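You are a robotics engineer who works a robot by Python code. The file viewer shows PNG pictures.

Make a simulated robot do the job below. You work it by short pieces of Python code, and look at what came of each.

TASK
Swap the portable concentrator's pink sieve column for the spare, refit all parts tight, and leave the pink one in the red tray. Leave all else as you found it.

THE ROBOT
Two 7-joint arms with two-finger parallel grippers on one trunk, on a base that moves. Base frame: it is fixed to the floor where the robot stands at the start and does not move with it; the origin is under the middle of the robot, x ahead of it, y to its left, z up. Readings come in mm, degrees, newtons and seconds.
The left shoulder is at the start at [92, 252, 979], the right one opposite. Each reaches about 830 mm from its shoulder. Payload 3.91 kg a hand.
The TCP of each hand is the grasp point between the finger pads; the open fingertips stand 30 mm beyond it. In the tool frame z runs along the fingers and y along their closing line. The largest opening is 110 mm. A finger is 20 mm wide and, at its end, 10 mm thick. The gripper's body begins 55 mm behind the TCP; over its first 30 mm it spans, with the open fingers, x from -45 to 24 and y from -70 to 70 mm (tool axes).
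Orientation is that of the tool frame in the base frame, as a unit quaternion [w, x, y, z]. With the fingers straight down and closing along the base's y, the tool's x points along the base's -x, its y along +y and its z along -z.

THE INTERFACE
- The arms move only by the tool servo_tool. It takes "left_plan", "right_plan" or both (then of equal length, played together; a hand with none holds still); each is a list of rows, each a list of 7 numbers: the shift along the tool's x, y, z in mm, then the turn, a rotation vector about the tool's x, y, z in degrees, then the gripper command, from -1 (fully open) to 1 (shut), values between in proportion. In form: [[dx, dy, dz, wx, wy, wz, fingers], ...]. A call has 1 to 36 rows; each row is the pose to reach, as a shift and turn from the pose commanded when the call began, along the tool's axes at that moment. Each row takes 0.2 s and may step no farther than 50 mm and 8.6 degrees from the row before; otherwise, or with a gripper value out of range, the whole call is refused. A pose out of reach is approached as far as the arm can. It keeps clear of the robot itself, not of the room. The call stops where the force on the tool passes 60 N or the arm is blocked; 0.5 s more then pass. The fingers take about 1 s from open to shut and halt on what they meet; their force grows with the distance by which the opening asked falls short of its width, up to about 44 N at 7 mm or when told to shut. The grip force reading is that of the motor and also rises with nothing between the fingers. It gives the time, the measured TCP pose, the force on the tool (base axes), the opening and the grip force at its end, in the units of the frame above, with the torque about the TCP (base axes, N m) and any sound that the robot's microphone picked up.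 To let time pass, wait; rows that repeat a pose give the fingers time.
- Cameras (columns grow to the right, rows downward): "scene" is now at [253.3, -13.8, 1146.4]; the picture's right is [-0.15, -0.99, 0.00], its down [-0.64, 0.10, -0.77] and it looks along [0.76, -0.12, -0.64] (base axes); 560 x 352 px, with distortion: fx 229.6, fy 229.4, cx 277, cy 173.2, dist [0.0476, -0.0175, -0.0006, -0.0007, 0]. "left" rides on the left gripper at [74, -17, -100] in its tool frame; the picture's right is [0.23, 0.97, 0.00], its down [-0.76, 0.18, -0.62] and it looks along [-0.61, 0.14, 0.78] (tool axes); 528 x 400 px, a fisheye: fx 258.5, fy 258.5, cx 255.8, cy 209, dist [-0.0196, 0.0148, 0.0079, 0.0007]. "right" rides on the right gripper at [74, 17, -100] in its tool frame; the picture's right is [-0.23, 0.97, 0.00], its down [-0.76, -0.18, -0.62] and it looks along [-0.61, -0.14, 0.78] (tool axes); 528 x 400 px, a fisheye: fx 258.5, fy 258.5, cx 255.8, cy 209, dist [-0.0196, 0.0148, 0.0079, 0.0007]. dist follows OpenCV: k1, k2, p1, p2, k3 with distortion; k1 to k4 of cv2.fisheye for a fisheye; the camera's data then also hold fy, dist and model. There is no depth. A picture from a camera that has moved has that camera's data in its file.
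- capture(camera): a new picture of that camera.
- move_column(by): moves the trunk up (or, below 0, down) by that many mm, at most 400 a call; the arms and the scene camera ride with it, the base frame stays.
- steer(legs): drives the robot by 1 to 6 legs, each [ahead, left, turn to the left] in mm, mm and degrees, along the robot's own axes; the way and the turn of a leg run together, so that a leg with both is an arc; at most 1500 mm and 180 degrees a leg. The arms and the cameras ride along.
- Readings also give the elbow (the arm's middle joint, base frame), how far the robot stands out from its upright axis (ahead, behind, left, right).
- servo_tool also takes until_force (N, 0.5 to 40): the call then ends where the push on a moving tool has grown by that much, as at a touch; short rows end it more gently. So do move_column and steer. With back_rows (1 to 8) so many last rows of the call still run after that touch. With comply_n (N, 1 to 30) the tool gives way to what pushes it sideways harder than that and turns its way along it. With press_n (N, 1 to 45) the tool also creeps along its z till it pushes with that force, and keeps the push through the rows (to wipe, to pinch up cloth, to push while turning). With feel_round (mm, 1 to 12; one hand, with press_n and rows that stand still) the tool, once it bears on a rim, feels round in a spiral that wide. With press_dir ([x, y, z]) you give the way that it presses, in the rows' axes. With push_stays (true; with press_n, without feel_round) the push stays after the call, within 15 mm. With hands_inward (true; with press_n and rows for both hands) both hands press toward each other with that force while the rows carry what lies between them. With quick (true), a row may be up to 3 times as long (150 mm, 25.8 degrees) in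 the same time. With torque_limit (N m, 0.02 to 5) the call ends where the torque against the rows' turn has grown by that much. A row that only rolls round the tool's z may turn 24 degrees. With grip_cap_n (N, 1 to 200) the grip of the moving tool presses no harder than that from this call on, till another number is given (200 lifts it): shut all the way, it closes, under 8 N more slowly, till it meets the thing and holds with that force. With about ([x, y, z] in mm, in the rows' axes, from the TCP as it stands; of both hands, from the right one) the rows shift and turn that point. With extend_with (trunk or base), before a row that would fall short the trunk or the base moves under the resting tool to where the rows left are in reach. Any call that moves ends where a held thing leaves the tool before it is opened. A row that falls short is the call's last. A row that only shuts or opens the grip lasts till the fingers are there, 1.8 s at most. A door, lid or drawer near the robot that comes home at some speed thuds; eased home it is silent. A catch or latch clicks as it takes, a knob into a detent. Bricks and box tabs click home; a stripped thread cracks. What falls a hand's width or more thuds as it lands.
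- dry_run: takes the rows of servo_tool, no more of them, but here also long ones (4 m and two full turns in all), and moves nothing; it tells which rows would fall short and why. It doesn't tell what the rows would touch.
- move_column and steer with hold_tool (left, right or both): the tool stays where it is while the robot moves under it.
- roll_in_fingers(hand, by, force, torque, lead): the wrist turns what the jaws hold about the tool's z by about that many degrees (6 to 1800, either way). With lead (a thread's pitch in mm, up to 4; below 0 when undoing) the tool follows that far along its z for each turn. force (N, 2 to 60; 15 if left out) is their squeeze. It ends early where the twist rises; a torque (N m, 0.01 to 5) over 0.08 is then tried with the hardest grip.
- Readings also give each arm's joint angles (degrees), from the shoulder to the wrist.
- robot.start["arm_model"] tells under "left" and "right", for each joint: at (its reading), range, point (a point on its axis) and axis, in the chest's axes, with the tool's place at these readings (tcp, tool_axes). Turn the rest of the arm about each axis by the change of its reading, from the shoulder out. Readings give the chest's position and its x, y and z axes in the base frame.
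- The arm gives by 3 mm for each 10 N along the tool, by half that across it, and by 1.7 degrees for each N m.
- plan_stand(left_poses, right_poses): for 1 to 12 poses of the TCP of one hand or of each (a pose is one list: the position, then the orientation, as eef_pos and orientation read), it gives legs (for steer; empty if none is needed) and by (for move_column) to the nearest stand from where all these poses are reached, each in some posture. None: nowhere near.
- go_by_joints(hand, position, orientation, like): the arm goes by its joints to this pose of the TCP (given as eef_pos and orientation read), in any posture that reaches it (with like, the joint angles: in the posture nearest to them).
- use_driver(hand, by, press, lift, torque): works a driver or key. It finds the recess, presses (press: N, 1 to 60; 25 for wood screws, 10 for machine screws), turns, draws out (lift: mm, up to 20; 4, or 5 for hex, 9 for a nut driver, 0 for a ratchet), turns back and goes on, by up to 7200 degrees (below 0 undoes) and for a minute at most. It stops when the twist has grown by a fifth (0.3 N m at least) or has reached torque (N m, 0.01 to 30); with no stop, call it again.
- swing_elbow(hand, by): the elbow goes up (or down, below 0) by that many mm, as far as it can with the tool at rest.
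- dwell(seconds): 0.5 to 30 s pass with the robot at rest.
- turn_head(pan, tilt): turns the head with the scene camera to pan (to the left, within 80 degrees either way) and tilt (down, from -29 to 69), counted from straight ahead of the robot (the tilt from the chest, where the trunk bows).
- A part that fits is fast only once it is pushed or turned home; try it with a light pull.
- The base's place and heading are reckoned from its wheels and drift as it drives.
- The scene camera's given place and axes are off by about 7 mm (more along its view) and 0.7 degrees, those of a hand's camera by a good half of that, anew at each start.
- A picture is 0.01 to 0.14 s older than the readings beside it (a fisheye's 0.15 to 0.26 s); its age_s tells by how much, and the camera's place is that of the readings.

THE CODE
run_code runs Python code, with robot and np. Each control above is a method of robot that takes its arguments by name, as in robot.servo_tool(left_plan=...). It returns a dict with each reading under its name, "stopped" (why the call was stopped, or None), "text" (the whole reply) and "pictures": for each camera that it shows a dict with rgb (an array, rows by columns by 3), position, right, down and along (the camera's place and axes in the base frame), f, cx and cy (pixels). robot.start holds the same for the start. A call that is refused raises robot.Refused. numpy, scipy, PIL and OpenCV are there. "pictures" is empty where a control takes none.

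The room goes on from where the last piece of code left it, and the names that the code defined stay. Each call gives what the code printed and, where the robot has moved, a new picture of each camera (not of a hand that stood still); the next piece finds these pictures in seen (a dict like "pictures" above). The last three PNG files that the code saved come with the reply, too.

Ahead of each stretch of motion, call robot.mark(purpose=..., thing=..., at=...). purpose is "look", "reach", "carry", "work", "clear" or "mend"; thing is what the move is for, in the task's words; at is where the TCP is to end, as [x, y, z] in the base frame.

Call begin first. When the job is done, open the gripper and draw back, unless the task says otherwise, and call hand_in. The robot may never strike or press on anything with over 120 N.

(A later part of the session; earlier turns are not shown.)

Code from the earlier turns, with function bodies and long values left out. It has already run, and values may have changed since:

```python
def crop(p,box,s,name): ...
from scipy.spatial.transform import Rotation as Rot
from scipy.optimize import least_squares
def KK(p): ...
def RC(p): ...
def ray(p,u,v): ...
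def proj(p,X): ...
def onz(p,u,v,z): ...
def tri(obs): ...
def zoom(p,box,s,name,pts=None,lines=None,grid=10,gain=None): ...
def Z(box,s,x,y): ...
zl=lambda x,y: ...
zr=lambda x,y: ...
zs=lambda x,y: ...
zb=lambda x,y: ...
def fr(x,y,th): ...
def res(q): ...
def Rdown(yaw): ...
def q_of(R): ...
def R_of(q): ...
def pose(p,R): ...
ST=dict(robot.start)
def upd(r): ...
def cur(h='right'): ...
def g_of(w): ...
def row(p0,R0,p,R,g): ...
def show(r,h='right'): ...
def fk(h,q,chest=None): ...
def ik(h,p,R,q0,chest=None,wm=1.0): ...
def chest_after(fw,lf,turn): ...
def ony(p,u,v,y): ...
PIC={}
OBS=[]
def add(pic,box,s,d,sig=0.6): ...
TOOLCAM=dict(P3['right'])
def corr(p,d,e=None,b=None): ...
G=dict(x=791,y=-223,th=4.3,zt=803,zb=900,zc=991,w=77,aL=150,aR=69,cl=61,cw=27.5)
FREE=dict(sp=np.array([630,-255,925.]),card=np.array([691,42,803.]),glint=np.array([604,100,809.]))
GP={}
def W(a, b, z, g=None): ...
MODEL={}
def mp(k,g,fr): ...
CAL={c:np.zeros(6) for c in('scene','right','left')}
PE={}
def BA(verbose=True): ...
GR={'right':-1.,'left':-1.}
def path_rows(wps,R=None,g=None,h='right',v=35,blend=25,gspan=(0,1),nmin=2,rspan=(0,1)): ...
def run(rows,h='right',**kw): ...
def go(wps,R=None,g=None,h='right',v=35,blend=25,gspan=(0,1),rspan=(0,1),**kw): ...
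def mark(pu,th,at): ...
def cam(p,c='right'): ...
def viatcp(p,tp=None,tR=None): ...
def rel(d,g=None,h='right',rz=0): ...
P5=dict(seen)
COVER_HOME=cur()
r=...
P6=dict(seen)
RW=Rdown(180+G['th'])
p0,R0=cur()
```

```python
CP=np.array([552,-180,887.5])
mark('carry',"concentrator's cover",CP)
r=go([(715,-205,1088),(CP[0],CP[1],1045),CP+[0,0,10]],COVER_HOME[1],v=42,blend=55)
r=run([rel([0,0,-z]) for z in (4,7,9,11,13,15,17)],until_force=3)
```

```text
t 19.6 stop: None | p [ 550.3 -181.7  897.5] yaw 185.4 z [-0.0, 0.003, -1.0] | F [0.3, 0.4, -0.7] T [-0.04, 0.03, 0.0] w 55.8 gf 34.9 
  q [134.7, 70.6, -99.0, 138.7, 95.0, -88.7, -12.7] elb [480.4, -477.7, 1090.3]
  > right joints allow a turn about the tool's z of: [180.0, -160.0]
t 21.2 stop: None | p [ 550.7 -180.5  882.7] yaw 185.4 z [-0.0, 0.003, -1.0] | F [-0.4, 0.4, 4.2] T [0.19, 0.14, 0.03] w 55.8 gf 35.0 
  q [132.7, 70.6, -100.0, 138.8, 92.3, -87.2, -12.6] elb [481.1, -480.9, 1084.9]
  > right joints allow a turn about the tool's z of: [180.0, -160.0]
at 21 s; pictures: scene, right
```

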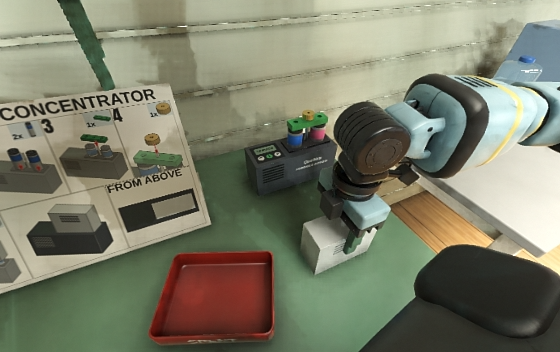

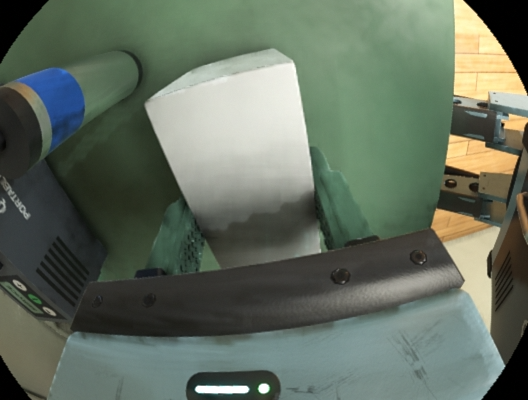

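```python
P7=dict(seen);COVER_PARK=cur();PIC['r7']=(viatcp(P7['right']),'right',False);PIC['s7']=(P7['scene'],'scene',False)
mark('clear',"concentrator's cover",COVER_PARK[0]+[0,0,60])
r=run([rel([0,0,0.5],g_of(76))])
mark('reach',"thumb nut",W(0.5,0,1000))
r=go([COVER_PARK[0]+[0,0,95],(680,-200,1040),W(0.5,0,1035)],RW,g_of(44),v=42,blend=40,gspan=(0.35,0.85))
```

```text
t 22.2 stop: None | p [ 551.3 -179.5  881.6] yaw 185.4 z [-0.0, 0.003, -1.0] | F [0.1, 0.5, 0.4] T [0.02, -0.04, -0.01] w 75.6 gf 0.2 
  q [132.5, 70.6, -100.0, 138.8, 92.2, -87.1, -12.6] elb [484.6, -479.0, 1085.0]
  > right joints allow a turn about the tool's z of: [180.0, -160.0]
t 24.8 stop: None | p [ 795.3 -218.4 1034.9] yaw 185.4 z [0.001, 0.001, -1.0] | F [0.5, -0.1, 0.2] T [-0.03, 0.03, 0.0] w 43.7 gf 0.0 
  q [141.6, 49.3, -93.5, 74.0, 99.3, -104.3, -55.0] elb [551.2, -390.9, 1141.8]
  > right joints allow a turn about the tool's z of: [230.0, -110.0]
at 25 s; pictures: scene, right
```

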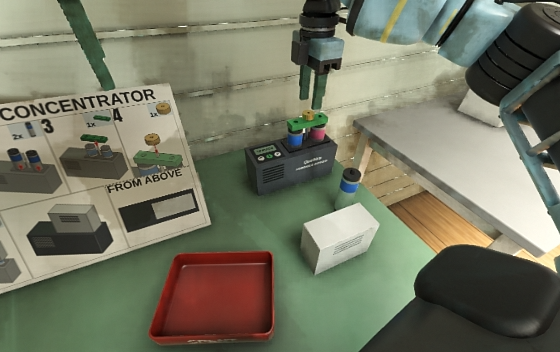

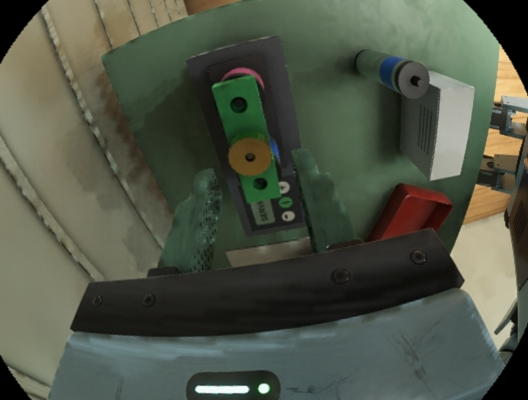

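```python
P8=dict(seen);PIC['r8']=(viatcp(P8['right']),'right',False);PIC['s8']=(P8['scene'],'scene',False)
PIC['l8']=(robot.capture(camera='left')['pictures']['left'],'left',False)
zoom(P8['right'],(175,25,325,240),6,'a.png',gain=0.75)
zoom(P7['scene'],(270,100,345,165),14,'b.png')
zoom(PIC['l8'][0],(0,60,100,150),10,'c.png')
```

```text
at 25 s; pictures: a.png, b.png, c.png
```

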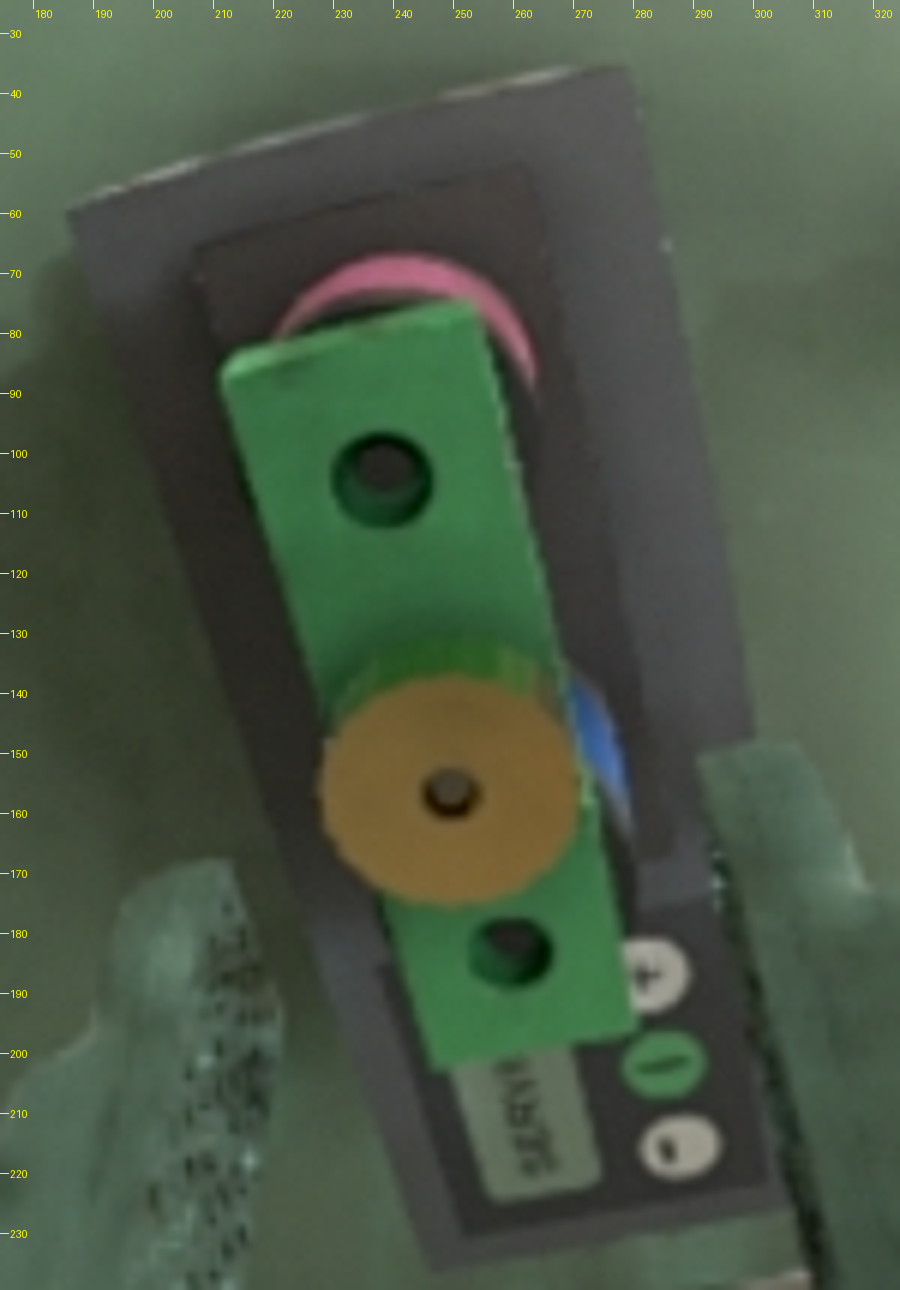

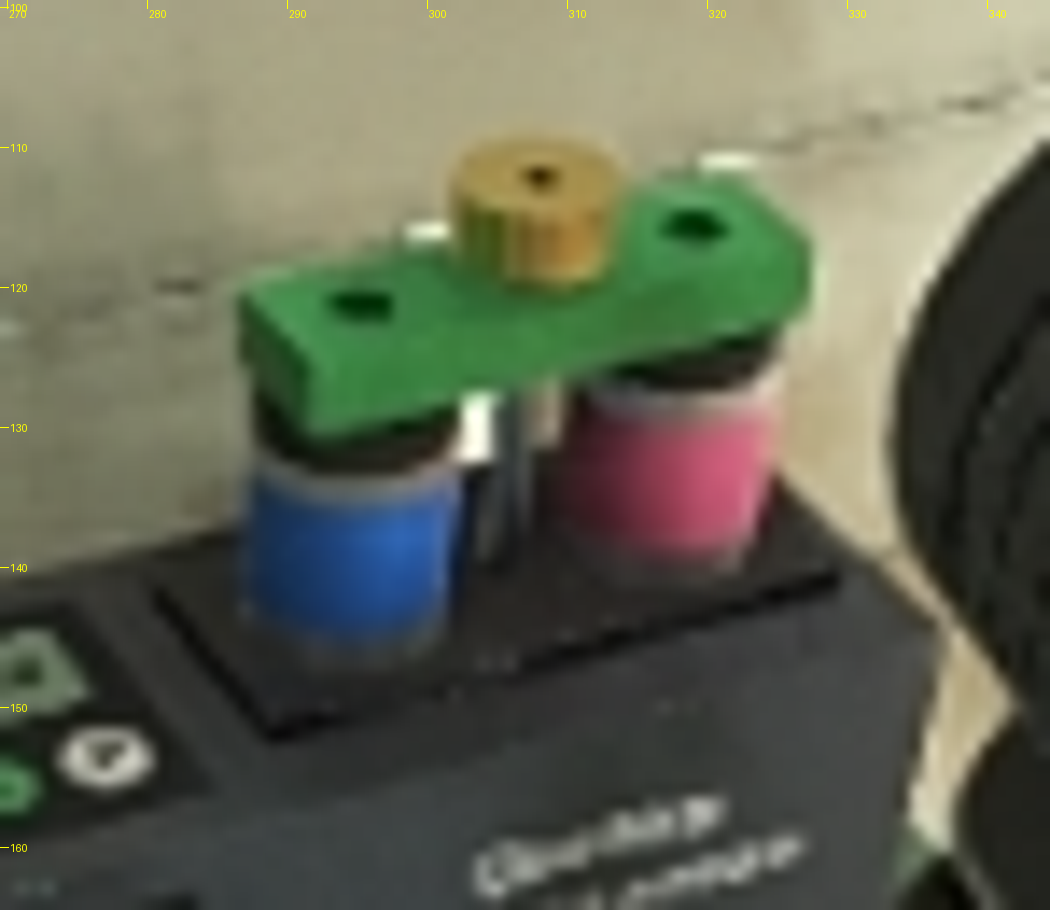

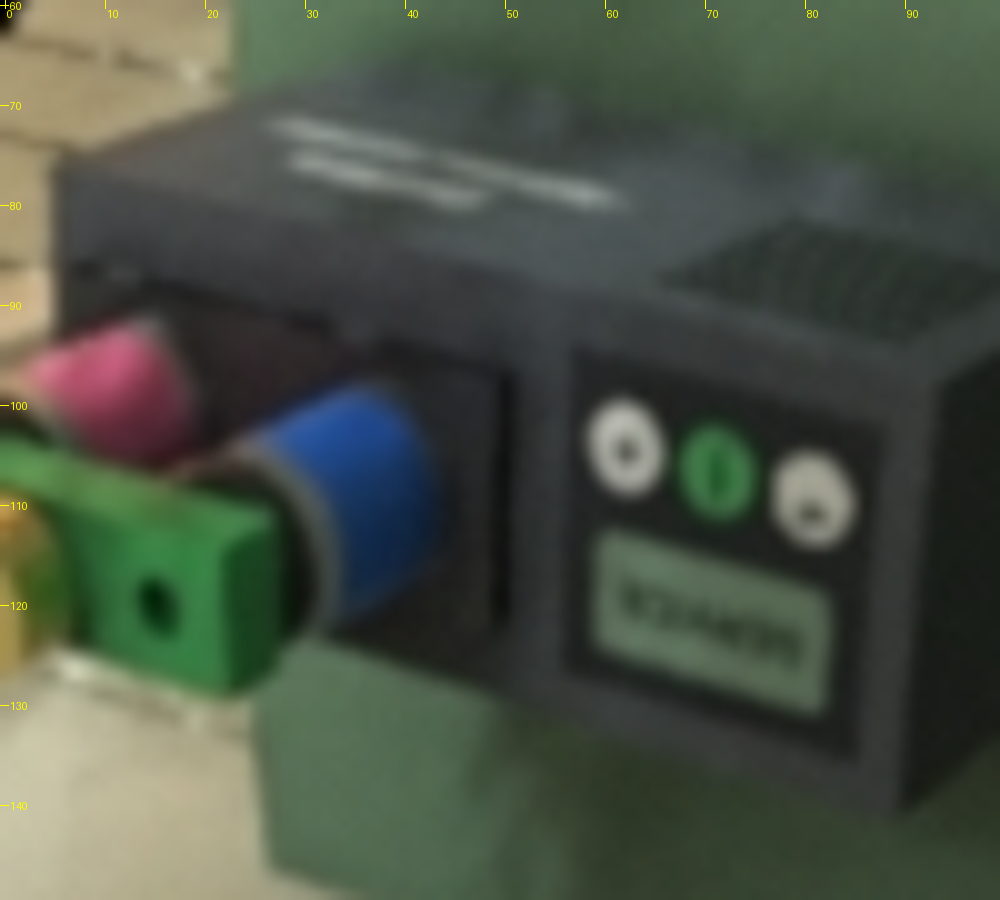

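```python
G.update(zn=975,zy=961,zy0=947,hs=28,yl=46,yw=13,dl=57,dw=24,zd=905)
MODEL.update(nut=lambda g:W(0,0,g['zn'],g),hL=lambda g:W(0,g['hs'],g['zy'],g),hR=lambda g:W(0,-g['hs'],g['zy'],g))
for lr,sb in(('L',1),('R',-1)):
    for fb,sa in(('F',-1),('B',1)):
        MODEL['Y'+lr+fb+'1']=lambda g,sa=sa,sb=sb:W(sa*g['yw'],sb*g['yl'],g['zy'],g)
        MODEL['Y'+lr+fb+'0']=lambda g,sa=sa,sb=sb:W(sa*g['yw'],sb*g['yl'],g['zy0'],g)
        MODEL['D'+lr+fb+'1']=lambda g,sa=sa,sb=sb:W(sa*g['dw'],sb*g['dl'],g['zd'],g)
FREE.update(bp=W(-15,85,900),bg=W(-15,105,900),bm=W(-15,125,900))
add('r8',(175,25),6,dict(nut=(451,793),hR=(382,480),hL=(510,953),YLF1=(640,1030),YLB1=(434,1072),YRB1=(217,377),YRF1=(480,312),BRF1=(630,64),BRB1=(64,210),BLB1=(430,1275),DRF1=(531,163),DRB1=(191,248),bg=(664,1064),bm=(681,1147),bp=(648,974)),0.5)
add('s7',(270,100),14,dict(nut=(539,178),hR=(692,227),hL=(360,304),YLB1=(238,287),YLF1=(312,368),YLF0=(308,440),YRF1=(815,243),YRF0=(805,312),DLF1=(272,728),DLB1=(155,582),DRF1=(842,568),bp=(106,757),BRF1=(940,625)),0.6)
add('l8',(0,60),10,dict(hL=(157,607),YLF1=(222,543),YLB1=(228,700),YLF0=(277,513),bp=(626,447),bg=(718,473),bm=(813,500),BLF1=(938,388),BLB1=(900,818)),0.6)
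add('s3',(235,90),8,dict(bp=(341,511),bg=(276,528),bm=(210,546)),0.4)
add('l3',(0,0),6,dict(bp=(376,629),bg=(431,644),bm=(488,660)),0.4)
GP['zt']=(803,1.5)
BA()
pc=corr(PIC['r8'][0],CAL['right'],PE['r8'])
print('nut dia',np.linalg.norm(onz(pc,*Z((175,25),6,319,795),G['zn'])-onz(pc,*Z((175,25),6,583,790),G['zn'])),'hole',np.linalg.norm(onz(pc,*Z((175,25),6,331,480),G['zy'])-onz(pc,*Z((175,25),6,433,480),G['zy'])),PE['r8'])
```

```text
{'x': (794.9, 0.7), 'y': (-217.8, 0.7), 'th': (5.3, 0.2), 'zt': (803.8, 1.2), 'zb': (899.0, 1.1), 'zc': (990.1, 0.9), 'w': (82.7, 0.5), 'aL': (148.9, 0.7), 'aR': (68.9, 0.4), 'cl': (61.4, 0.3), 'cw': (27.9, 0.2), 'zn': (981.5, 1.2), 'zy': (965.9, 1.1), 'zy0': (952.3, 1.4), 'hs': (31.6, 0.3), 'yl': (47.5, 0.3), 'yw': (14.1, 0.2), 'dl': (57.5, 0.5), 'dw': (24.6, 0.3), 'zd': (903.8, 1.6)}
{'sp': array([ 639.2 , -251.05,  915.6 ]), 'card': array([694.07,  47.89, 801.8 ]), 'glint': array([607.81, 106.45, 808.32]), 'bp': array([ 771.81, -135.07,  899.56]), 'bg': array([ 770.13, -114.22,  899.43]), 'bm': array([768.08, -93.29, 899.52])}
{'scene': array([-1.63,  0.44,  3.83,  0.04, -0.06, -0.18]), 'right': array([-0.44, -2.14,  3.71, -0.17,  0.59,  0.42]), 'left': array([ 2.38,  2.96,  5.28, -0.08,  0.33, -0.22])} [1.37 0.92 0.15] 41.397703057466316
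l0 {'BLF0': [0.2, -0.6], 'sp': [0.3, 0.6], 'card': [-0.3, 0.2], 'glint': [-0.0, -0.1]}
l3 {'BLF0': [0.9, -0.4], 'BLF1': [-0.4, 0.0], 'BLB1': [-0.4, 0.2], 'BRF1': [-0.9, 0.1], 'CLF0': [0.4, 0.3], 'CRF0': [0.1, 0.0], 'CLF1': [-0.3, -0.6], 'CLB1': [0.6, 0.1], 'card': [0.3, 0.1], 'bp': [-0.0, -0.1], 'bg': [-0.0, 0.1], 'bm': [-0.0, 0.1]}
l8 {'hL': [0.3, -0.2], 'YLF1': [-0.1, 0.2], 'YLB1': [0.3, 0.4], 'YLF0': [-0.1, 0.1], 'bp': [0.1, -0.1], 'bg': [0.0, -0.1], 'bm': [0.0, -0.1], 'BLF1': [0.0, -0.6], 'BLB1': [-0.4, 0.3]}
r0 {'card': [0.1, -0.4], 'glint': [0.1, 0.3]}
r2 {'sp': [0.1, 0.0], 'BRF0': [0.1, -0.6], 'BLF0': [-0.0, 0.7], 'CLF0': [-0.1, 0.4]}
r3 {'BRF1': [0.1, 1.0], 'BRB1': [-0.3, -0.3], 'BLF1': [0.1, 0.2], 'BLB1': [0.2, 0.0], 'CRF0': [-0.2, 0.1], 'CRB0': [0.4, -0.2], 'CRF1': [-0.4, -0.4], 'CRB1': [0.0, 0.2], 'CLF1': [-0.1, -0.2], 'CLB1': [-0.2, -0.2], 'sp': [0.5, 0.2]}
r4 {'BRF1': [0.0, 0.2], 'BRB1': [0.2, -0.1], 'CRF0': [-0.0, 0.0], 'CRB0': [0.0, 0.1], 'CRF1': [0.2, 0.1], 'CRB1': [-0.4, -0.0], 'sp': [-0.3, -0.7]}
r8 {'nut': [0.0, 0.0], 'hR': [0.2, -0.0], 'hL': [0.2, -0.0], 'YLF1': [0.3, 0.2], 'YLB1': [-0.1, -0.2], 'YRB1': [-0.1, 0.1], 'YRF1': [-0.4, -0.0], 'BRF1': [-0.1, 0.2], 'BRB1': [0.4, -0.4], 'BLB1': [0.1, -0.3], 'DRF1': [0.0, 0.0], 'DRB1': [0.1, -0.1], 'bg': [0.0, 0.1], 'bm': [-0.0, 0.0], 'bp': [-0.1, 0.1]}
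s0 {'BLF0': [-0.2, 1.0], 'BRF0': [1.1, -0.1], 'BLB0': [-0.2, -1.6], 'BLF1': [0.3, 0.6], 'BRF1': [-0.0, -0.3], 'BLB1': [0.2, -0.4], 'CLF0': [0.1, -0.1], 'CRF0': [-0.8, 0.2], 'CLB0': [-0.3, 0.9], 'CLF1': [0.3, 0.4], 'CRF1': [0.9, -0.6], 'CLB1': [-0.2, 0.3], 'sp': [-0.5, -0.2], 'card': [0.2, -0.3], 'glint': [0.0, 0.2]}
s3 {'BLF0': [0.1, 0.5], 'BRF0': [0.5, -0.5], 'BLF1': [-0.1, -0.2], 'BRF1': [-0.2, 0.3], 'BLB1': [0.1, -0.6], 'CLF0': [-0.1, -0.3], 'CRF0': [-0.9, 0.2], 'CLF1': [0.0, -0.1], 'CRF1': [0.1, -0.5], 'CLB1': [-0.5, 0.4], 'CRB1': [-0.1, -0.1], 'sp': [-0.1, 0.1], 'bp': [0.1, 0.1], 'bg': [0.1, 0.1], 'bm': [0.1, 0.0]}
s7 {'nut': [-0.2, 0.1], 'hR': [-0.2, 0.0], 'hL': [0.1, -0.0], 'YLB1': [-0.1, -0.2], 'YLF1': [0.1, -0.3], 'YLF0': [0.1, -0.2], 'YRF1': [-0.0, 0.2], 'YRF0': [-0.2, 0.4], 'DLF1': [0.0, -0.1], 'DLB1': [-0.2, -0.2], 'DRF1': [-0.0, 0.3], 'bp': [0.0, -0.1], 'BRF1': [0.3, 0.1]}
fing [[-0.5, -0.6], [-0.3, 0.9], [0.1, -0.6], [0.4, 0.8]]
nut dia 28.37473934823128 hole 10.980526789304779 [-2.88 -0.27 -0.51 -0.05  0.17  0.02]
at 25 s; pictures: none, as the robot has not moved
```

```python
import time
time.sleep(0.5)
c=robot.capture(camera='right')['pictures']['right'];print(c['position'],P8['right']['position'],PIC['r8'][0]['position'])
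zoom(c,(175,25,325,240),6,'a.png',gain=0.75)
TC=corr(TOOLCAM,CAL['right'])
def tz(u,v,z):
    o,d=ray(TC,u,v);return o+d*(z-o[2])/d[2]
print('nut in tool',tz(*Z((175,25),6,451,793),1035-981.5))
print('fingers',[tz(*Z((175,25),6,*u),30) for u in [(697,757),(232,857),(285,1010)]])
d=robot.dry_run(right_plan=[[0,0,0,0,0,0,0]]);print(d.keys())
```

```text
[ 785.5 -293.2 1135.9] [ 785.5 -293.2 1135.9] [ 785.3 -293.7 1135. ]
nut in tool [-0.68 -3.07 53.5 ]
fingers [array([ 9.58, 22.46, 30.  ]), array([  9.53, -21.47,  30.  ]), array([ -8.47, -21.87,  30.  ])]
dict_keys(['stopped', 'text', 'every row is in reach', 'pictures'])
at 25 s; pictures: scene, a.png
```

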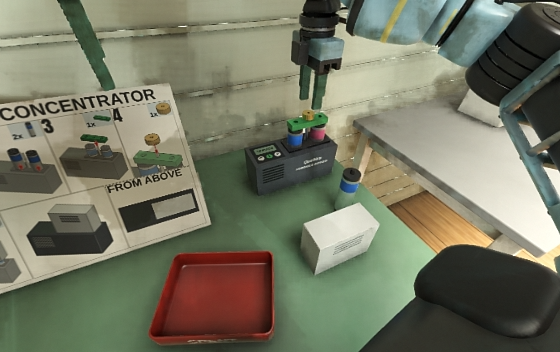

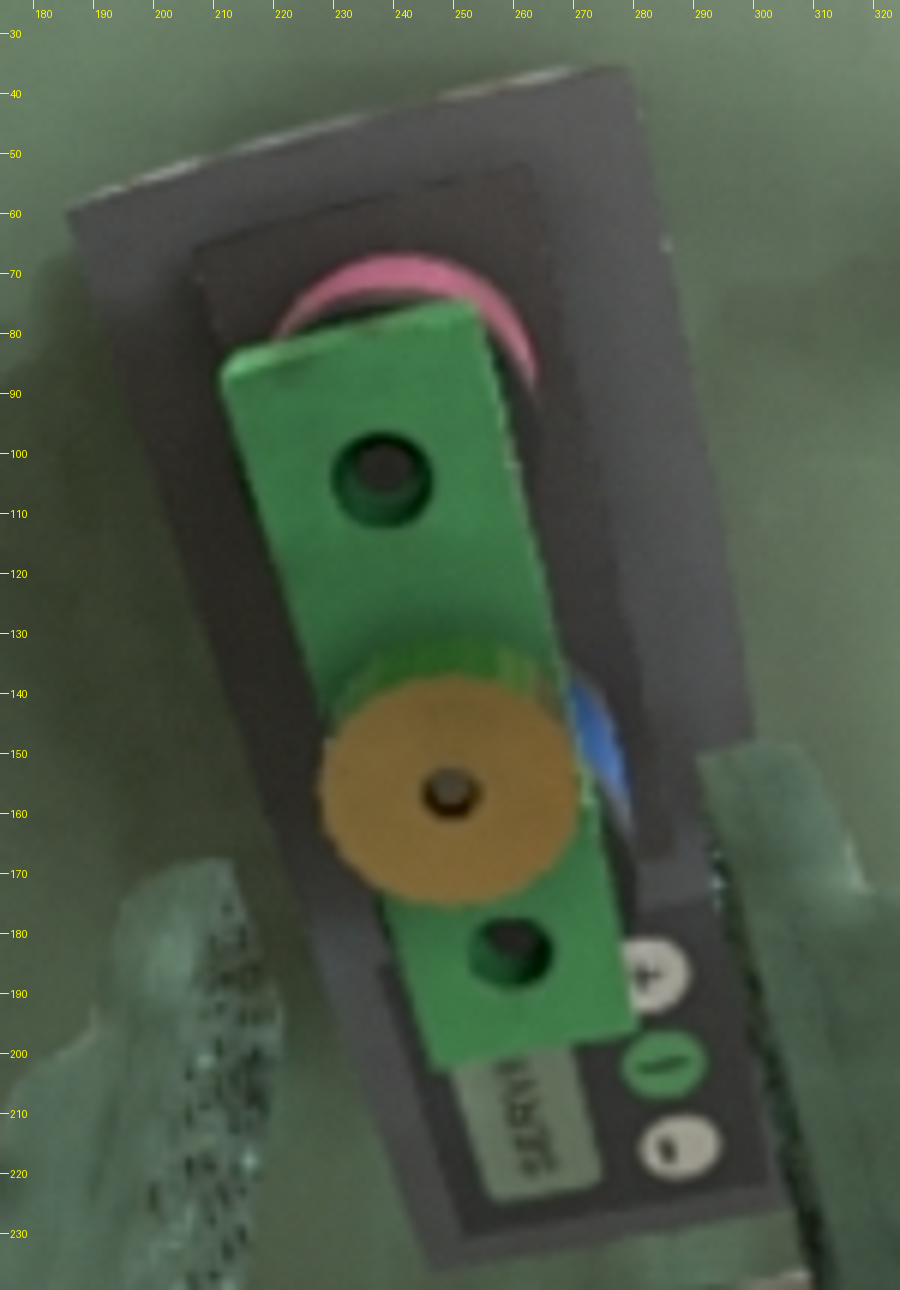

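```python
for q,p in [([147.3,46.9,-94.3,69.5,101.3,-109.4,-55.5],[790.6,-222.9,1085.1]),([138.2,51.8,-96.2,78.9,98.6,-98.1,-53.2],[792.6,-218.1,984]),([138.0,51.5,-96.2,78.5,98.6,-98.0,-53.3],[794.6,-218.5,982.4]),([147.0,45.8,-93.5,68.1,101.2,-109.7,-56.7],[794.7,-217.2,1088.4]),(ST['right_joint angles'],ST['right_eef_pos'])]:
    print(fk('right',q)[0]-p)
print(ST['chest position'],ST['robot x, y, heading'])
names=['BRF1','BRB1','sp']
pts=[mp(k,G,FREE) for k in names]
zoom(cam(viatcp(P5['right'],*COVER_HOME)),(150,20,480,130),4,'a.png',pts=pts)
zoom(cam(viatcp(P6['right'],[794.7,-217.2,1088.4],Rdown(185.4))),(150,20,480,130),4,'b.png',pts=pts)
zoom(cam(PIC['r8'][0]),(150,20,480,130),4,'c.png',pts=pts)
```

```text
[ 0.74 -0.24  0.82]
[ 1.39 -1.18  0.25]
[0.62 0.41 0.56]
[-0.68 -0.4   1.03]
[ 0.95 -1.68 -0.69]
[190.9, 15.4, 1075.6] [130.6, -0.5, 15.2]
at 25 s; pictures: a.png, b.png, c.png
```

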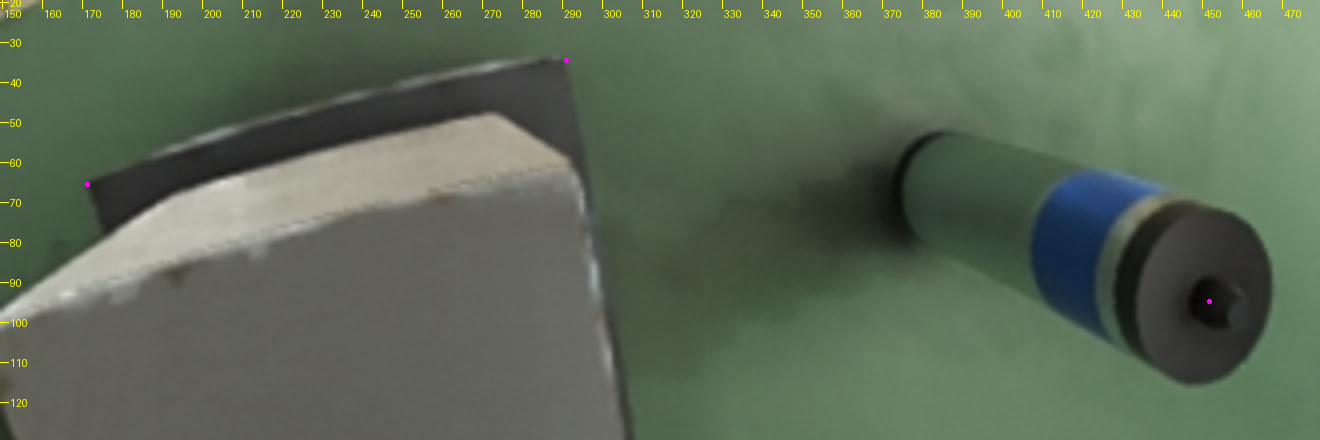

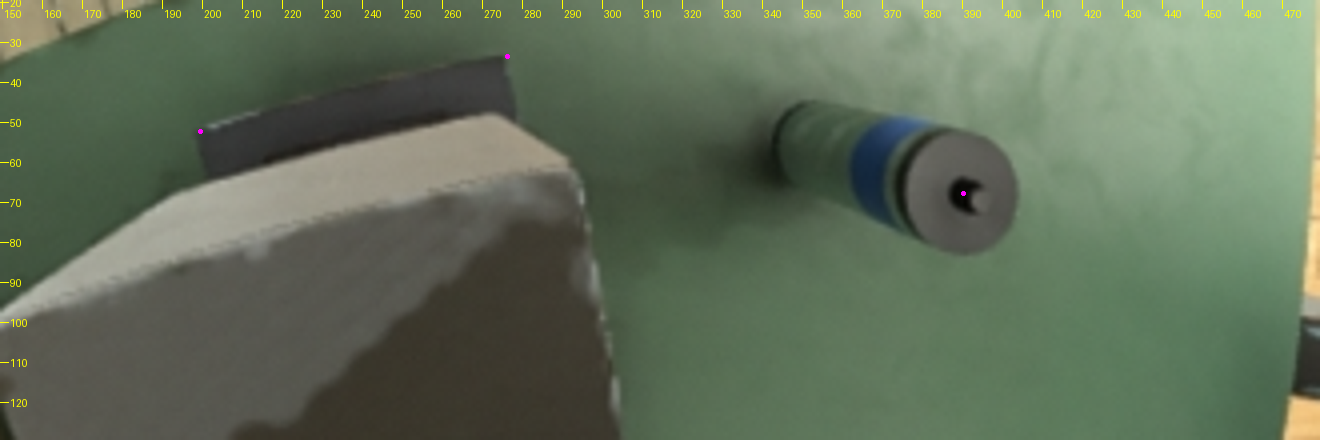

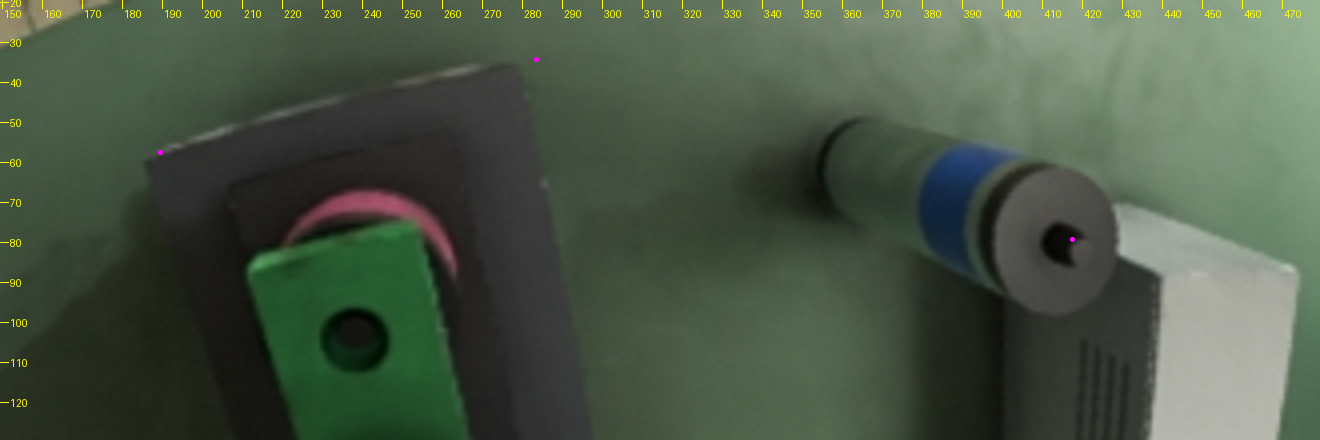

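```python
p0,R0=cur();tg=p0+R0@np.array([-0.68,-3.07,0]);tg[2]=999.5
mark('reach',"thumb nut",tg)
r=go([tg],RW,g_of(38),v=15)
P9=robot.capture(camera='right')['pictures']['right']
zoom(P9,(170,40,320,240),6,'a.png',gain=0.75)
```

```text
t 26.3 stop: None | p [ 797.6 -218.2  999.9] yaw 184.9 z [0.003, 0.003, -1.0] | F [0.0, 0.5, 0.8] T [0.0, 0.01, 0.01] w 38.1 gf 0.1 
  q [137.9, 50.8, -93.5, 76.8, 97.8, -100.7, -53.5] elb [550.0, -397.7, 1127.1]
  > right joints allow a turn about the tool's z of: [230.0, -110.0]
at 26 s; pictures: scene, right, a.png
```

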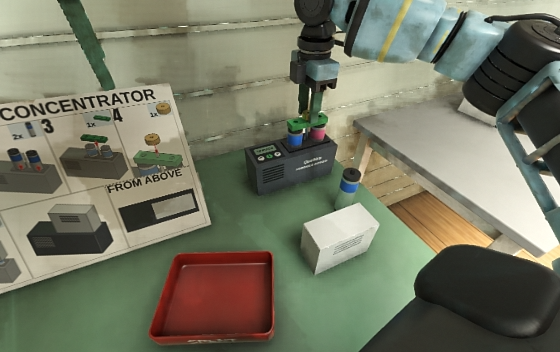

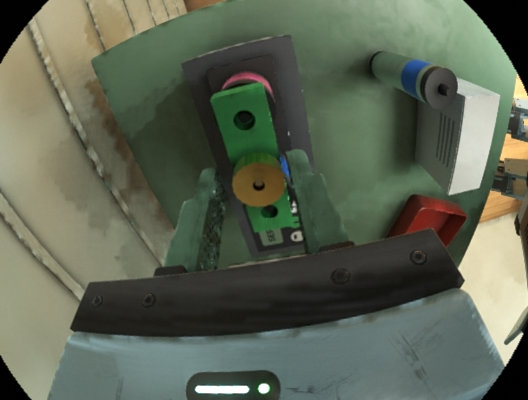

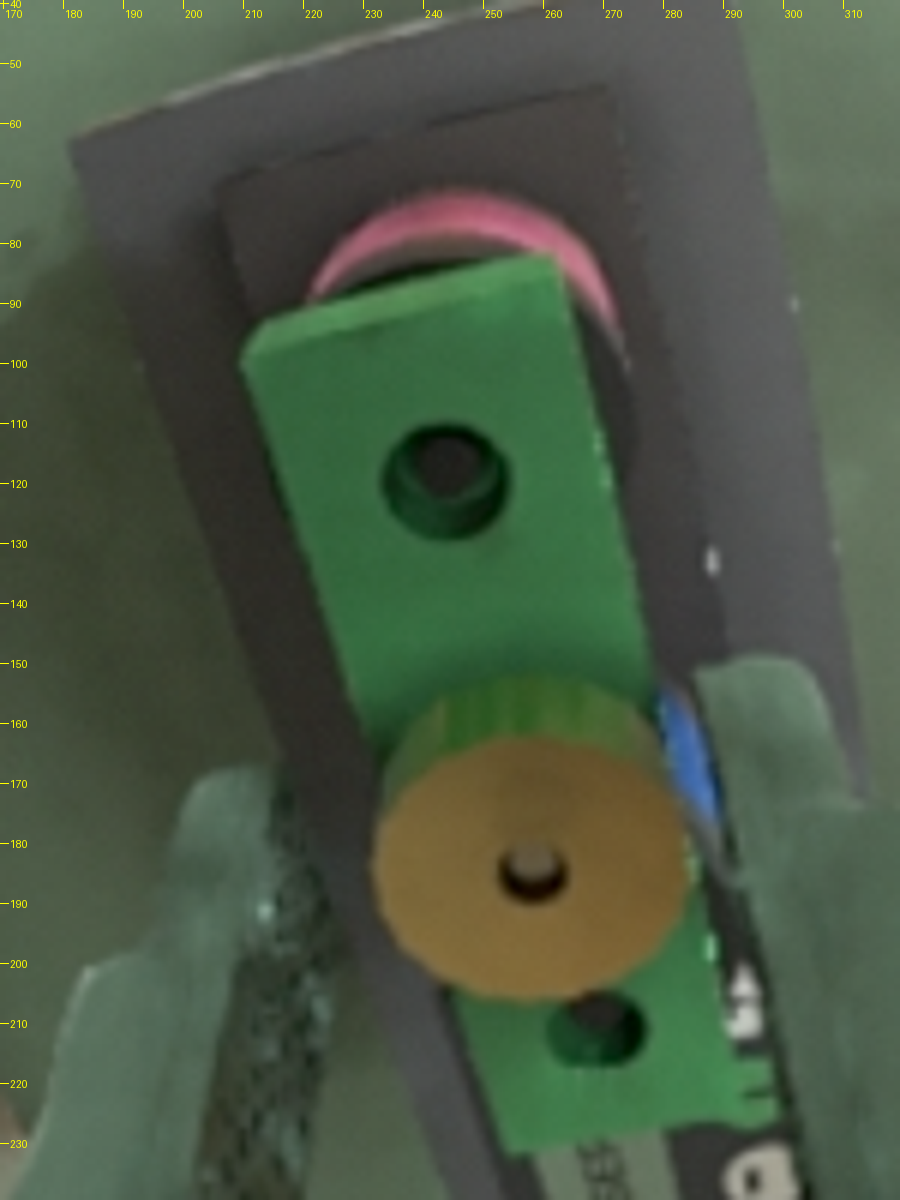

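```python
def locate(box,s,d,p=None):
    # true TCP (model frame) from known points in the right picture
    p0,R0=cur();TC=corr(TOOLCAM,CAL['right']);X=np.array([mp(k,G,FREE) for k in d]);U=np.array([Z(box,s,*u) for u in d.values()])
    def f(x):
        Rr=Rot.from_rotvec(np.radians(x[3:])).as_matrix()@R0
        return np.r_[(proj(TC,(X-p0-x[:3])@Rr)-U).ravel()/0.4,x[:3]/3,x[3:]/0.2]
    r=least_squares(f,np.zeros(6));print('true-reading',r.x,'true TCP',p0+r.x[:3],'rms px',np.sqrt(np.mean((r.fun[:-6]*.4)**2)).round(2));return p0+r.x[:3]
d9=dict(nut=(533,873),hR=(446,482),hL=(597,1030),YLB1=(506,1157),YRB1=(238,362),YRF1=(561,275),BRB1=(66,142),DRF1=(609,84),DRB1=(212,184))
locate((170,40),6,d9);print(W(0,0,0))
print('nut in tool',tz(*Z((170,40),6,533,873),999.9-981.5))
print('fingers',[tz(*Z((170,40),6,*u),30) for u in [(695,668),(283,762)]])
```

```text
true-reading [-0.82 -0.15  0.05 -0.13  0.03 -0.11] true TCP [ 796.78 -218.35  999.95] rms px 0.2
[ 794.87 -217.76    0.  ]
nut in tool [-0.68  1.92 18.4 ]
fingers [array([10.1 , 19.59, 30.  ]), array([  9.54, -19.38,  30.  ])]
at 26 s; pictures: none, as the robot has not moved
```

```python
mark('work',"thumb nut",W(0,0,1002))
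r=run([[-0.5,1.7,0,0,0,0,g_of(35)]])
NUT_HOME=cur()
r=upd(robot.roll_in_fingers(hand='right',by=-720,force=25,lead=-1.25));show(r)
P10=robot.capture(camera='right')['pictures']['right']
zoom(P10,(170,40,320,240),6,'a.png',gain=0.75)
zoom(robot.capture(camera='scene')['pictures']['scene'],(270,90,345,155),14,'b.png')
```

```text
t 26.8 stop: None | p [ 796.5 -218.4  998.7] yaw 184.9 z [0.003, 0.003, -1.0] | F [-0.4, 0.4, -0.2] T [0.01, 0.03, 0.01] w 35.1 gf 0.1 
  q [137.9, 50.9, -93.5, 77.1, 97.8, -100.7, -53.3] elb [550.0, -397.7, 1127.1]
  > right joints allow a turn about the tool's z of: [220.0, -110.0]
t 62.8 stop: None | p [ 794.9 -218.3 1002.5] yaw 185.0 z [0.002, -0.01, -1.0] | F [-0.1, -0.2, -0.1] T [0.04, -0.02, 0.0] w 42.0 gf 0.1 
  q [119.4, 47.9, -61.9, 77.0, 81.4, -115.2, -53.4] elb [568.2, -380.7, 1066.3]
  > left_mean force: [-0.01, -0.4, -0.17]
  > right_mean force: [-0.66, 0.2, -1.35]
  > fingers rolled: -720.0
  > strokes: 6
at 63 s; pictures: scene, right, a.png, b.png
```

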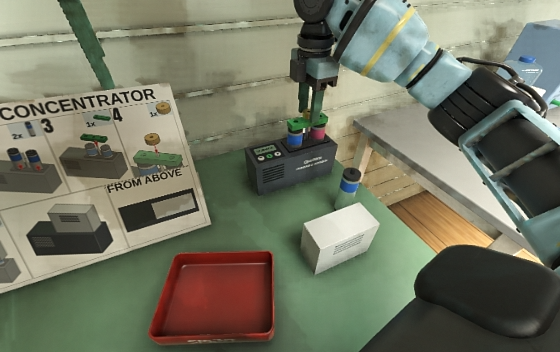

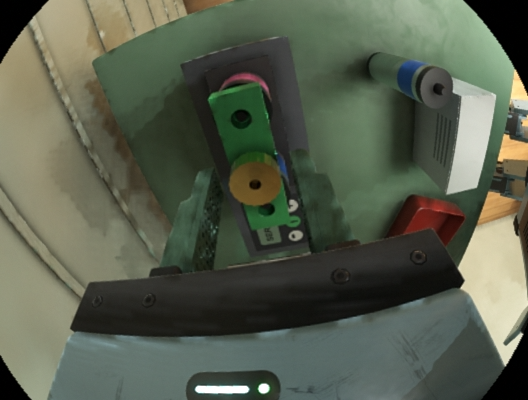

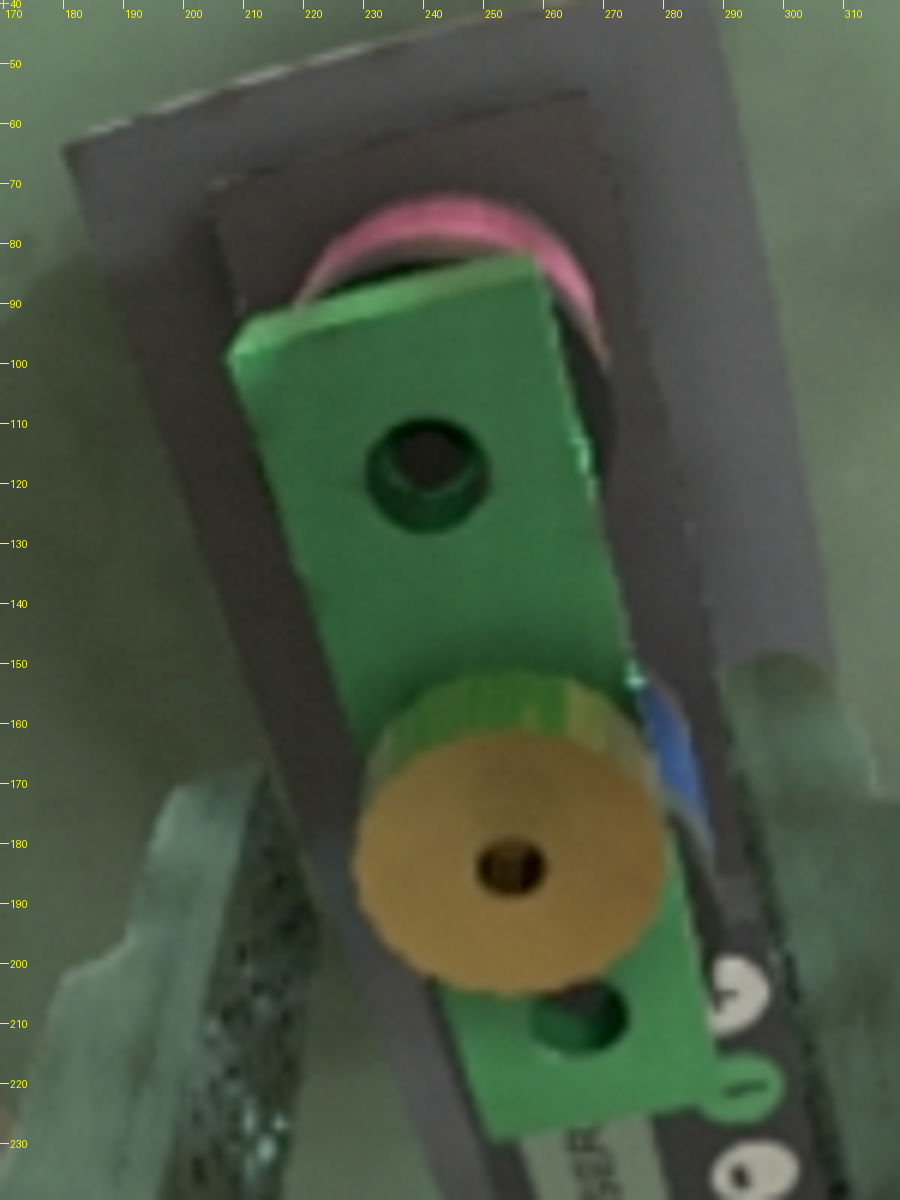

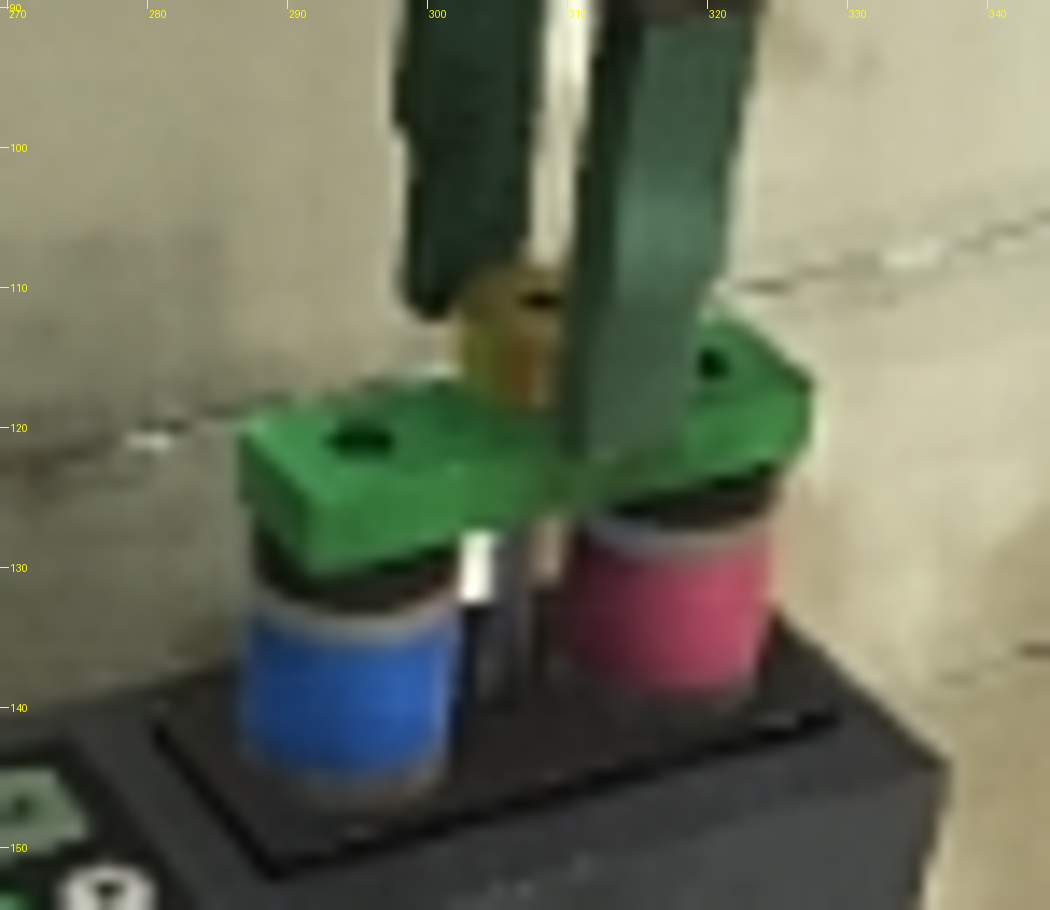

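```python
d10=dict(hR=(427,474),hL=(578,1017),YLB1=(488,1143),YRB1=(224,358),YRF1=(541,274),BRB1=(61,148),DRF1=(589,89),DRB1=(206,186),bg=(746,1088))
tp=locate((170,40),6,d10)
p0,R0=cur()
for zn in (982,983,984,985,986): print(zn,tp+R0@tz(*Z((170,40),6,511,868),tp[2]-zn)-W(0,0,zn))
print(tz(*Z((170,40),6,511,868),18.4))
print(robot.dry_run(right_plan=[rel([0,0,z]) for z in (5,10,30,60)])['text'])
```

```text
true-reading [-0.    0.19  0.53  0.02 -0.09 -0.22] true TCP [ 794.9  -218.11 1003.03] rms px 0.42
982 [ 0.16  0.85 -0.01]
983 [ 0.07  0.21 -0.01]
984 [-0.02 -0.43 -0.  ]
985 [-0.11 -1.07  0.01]
986 [-0.19 -1.71  0.01]
[ 0.29  0.16 18.4 ]
every row is in reach
at 63 s; pictures: scene
```

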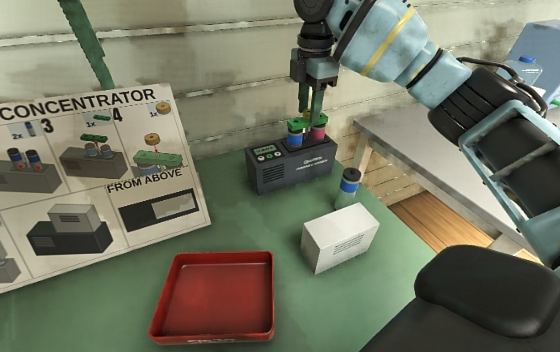

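```python
mark('work',"thumb nut",W(0,0,1008))
r=upd(robot.roll_in_fingers(hand='right',by=-1800,force=15,lead=-1.0));show(r)
P11=robot.capture(camera='right')['pictures']['right']
zoom(P11,(170,40,320,240),6,'a.png',gain=0.75)
zoom(robot.capture(camera='scene')['pictures']['scene'],(270,90,345,155),14,'b.png')
```

```text
t 97.1 stop: it has come off its thread and is still held | p [ 794.9 -218.7 1009.2] yaw 276.1 z [-0.004, -0.0, -1.0] | F [0.2, 0.0, -0.5] T [-0.03, 0.0, -0.01] w 27.5 gf 12.8 
  q [125.3, 49.0, -70.0, 76.1, 86.5, -112.4, -144.2] elb [561.2, -384.9, 1085.3]
  > fingers rolled: -810.0
  > strokes: 6
  > stopped: it has come off its thread and is still held
at 97 s; pictures: scene, right, a.png, b.png
```

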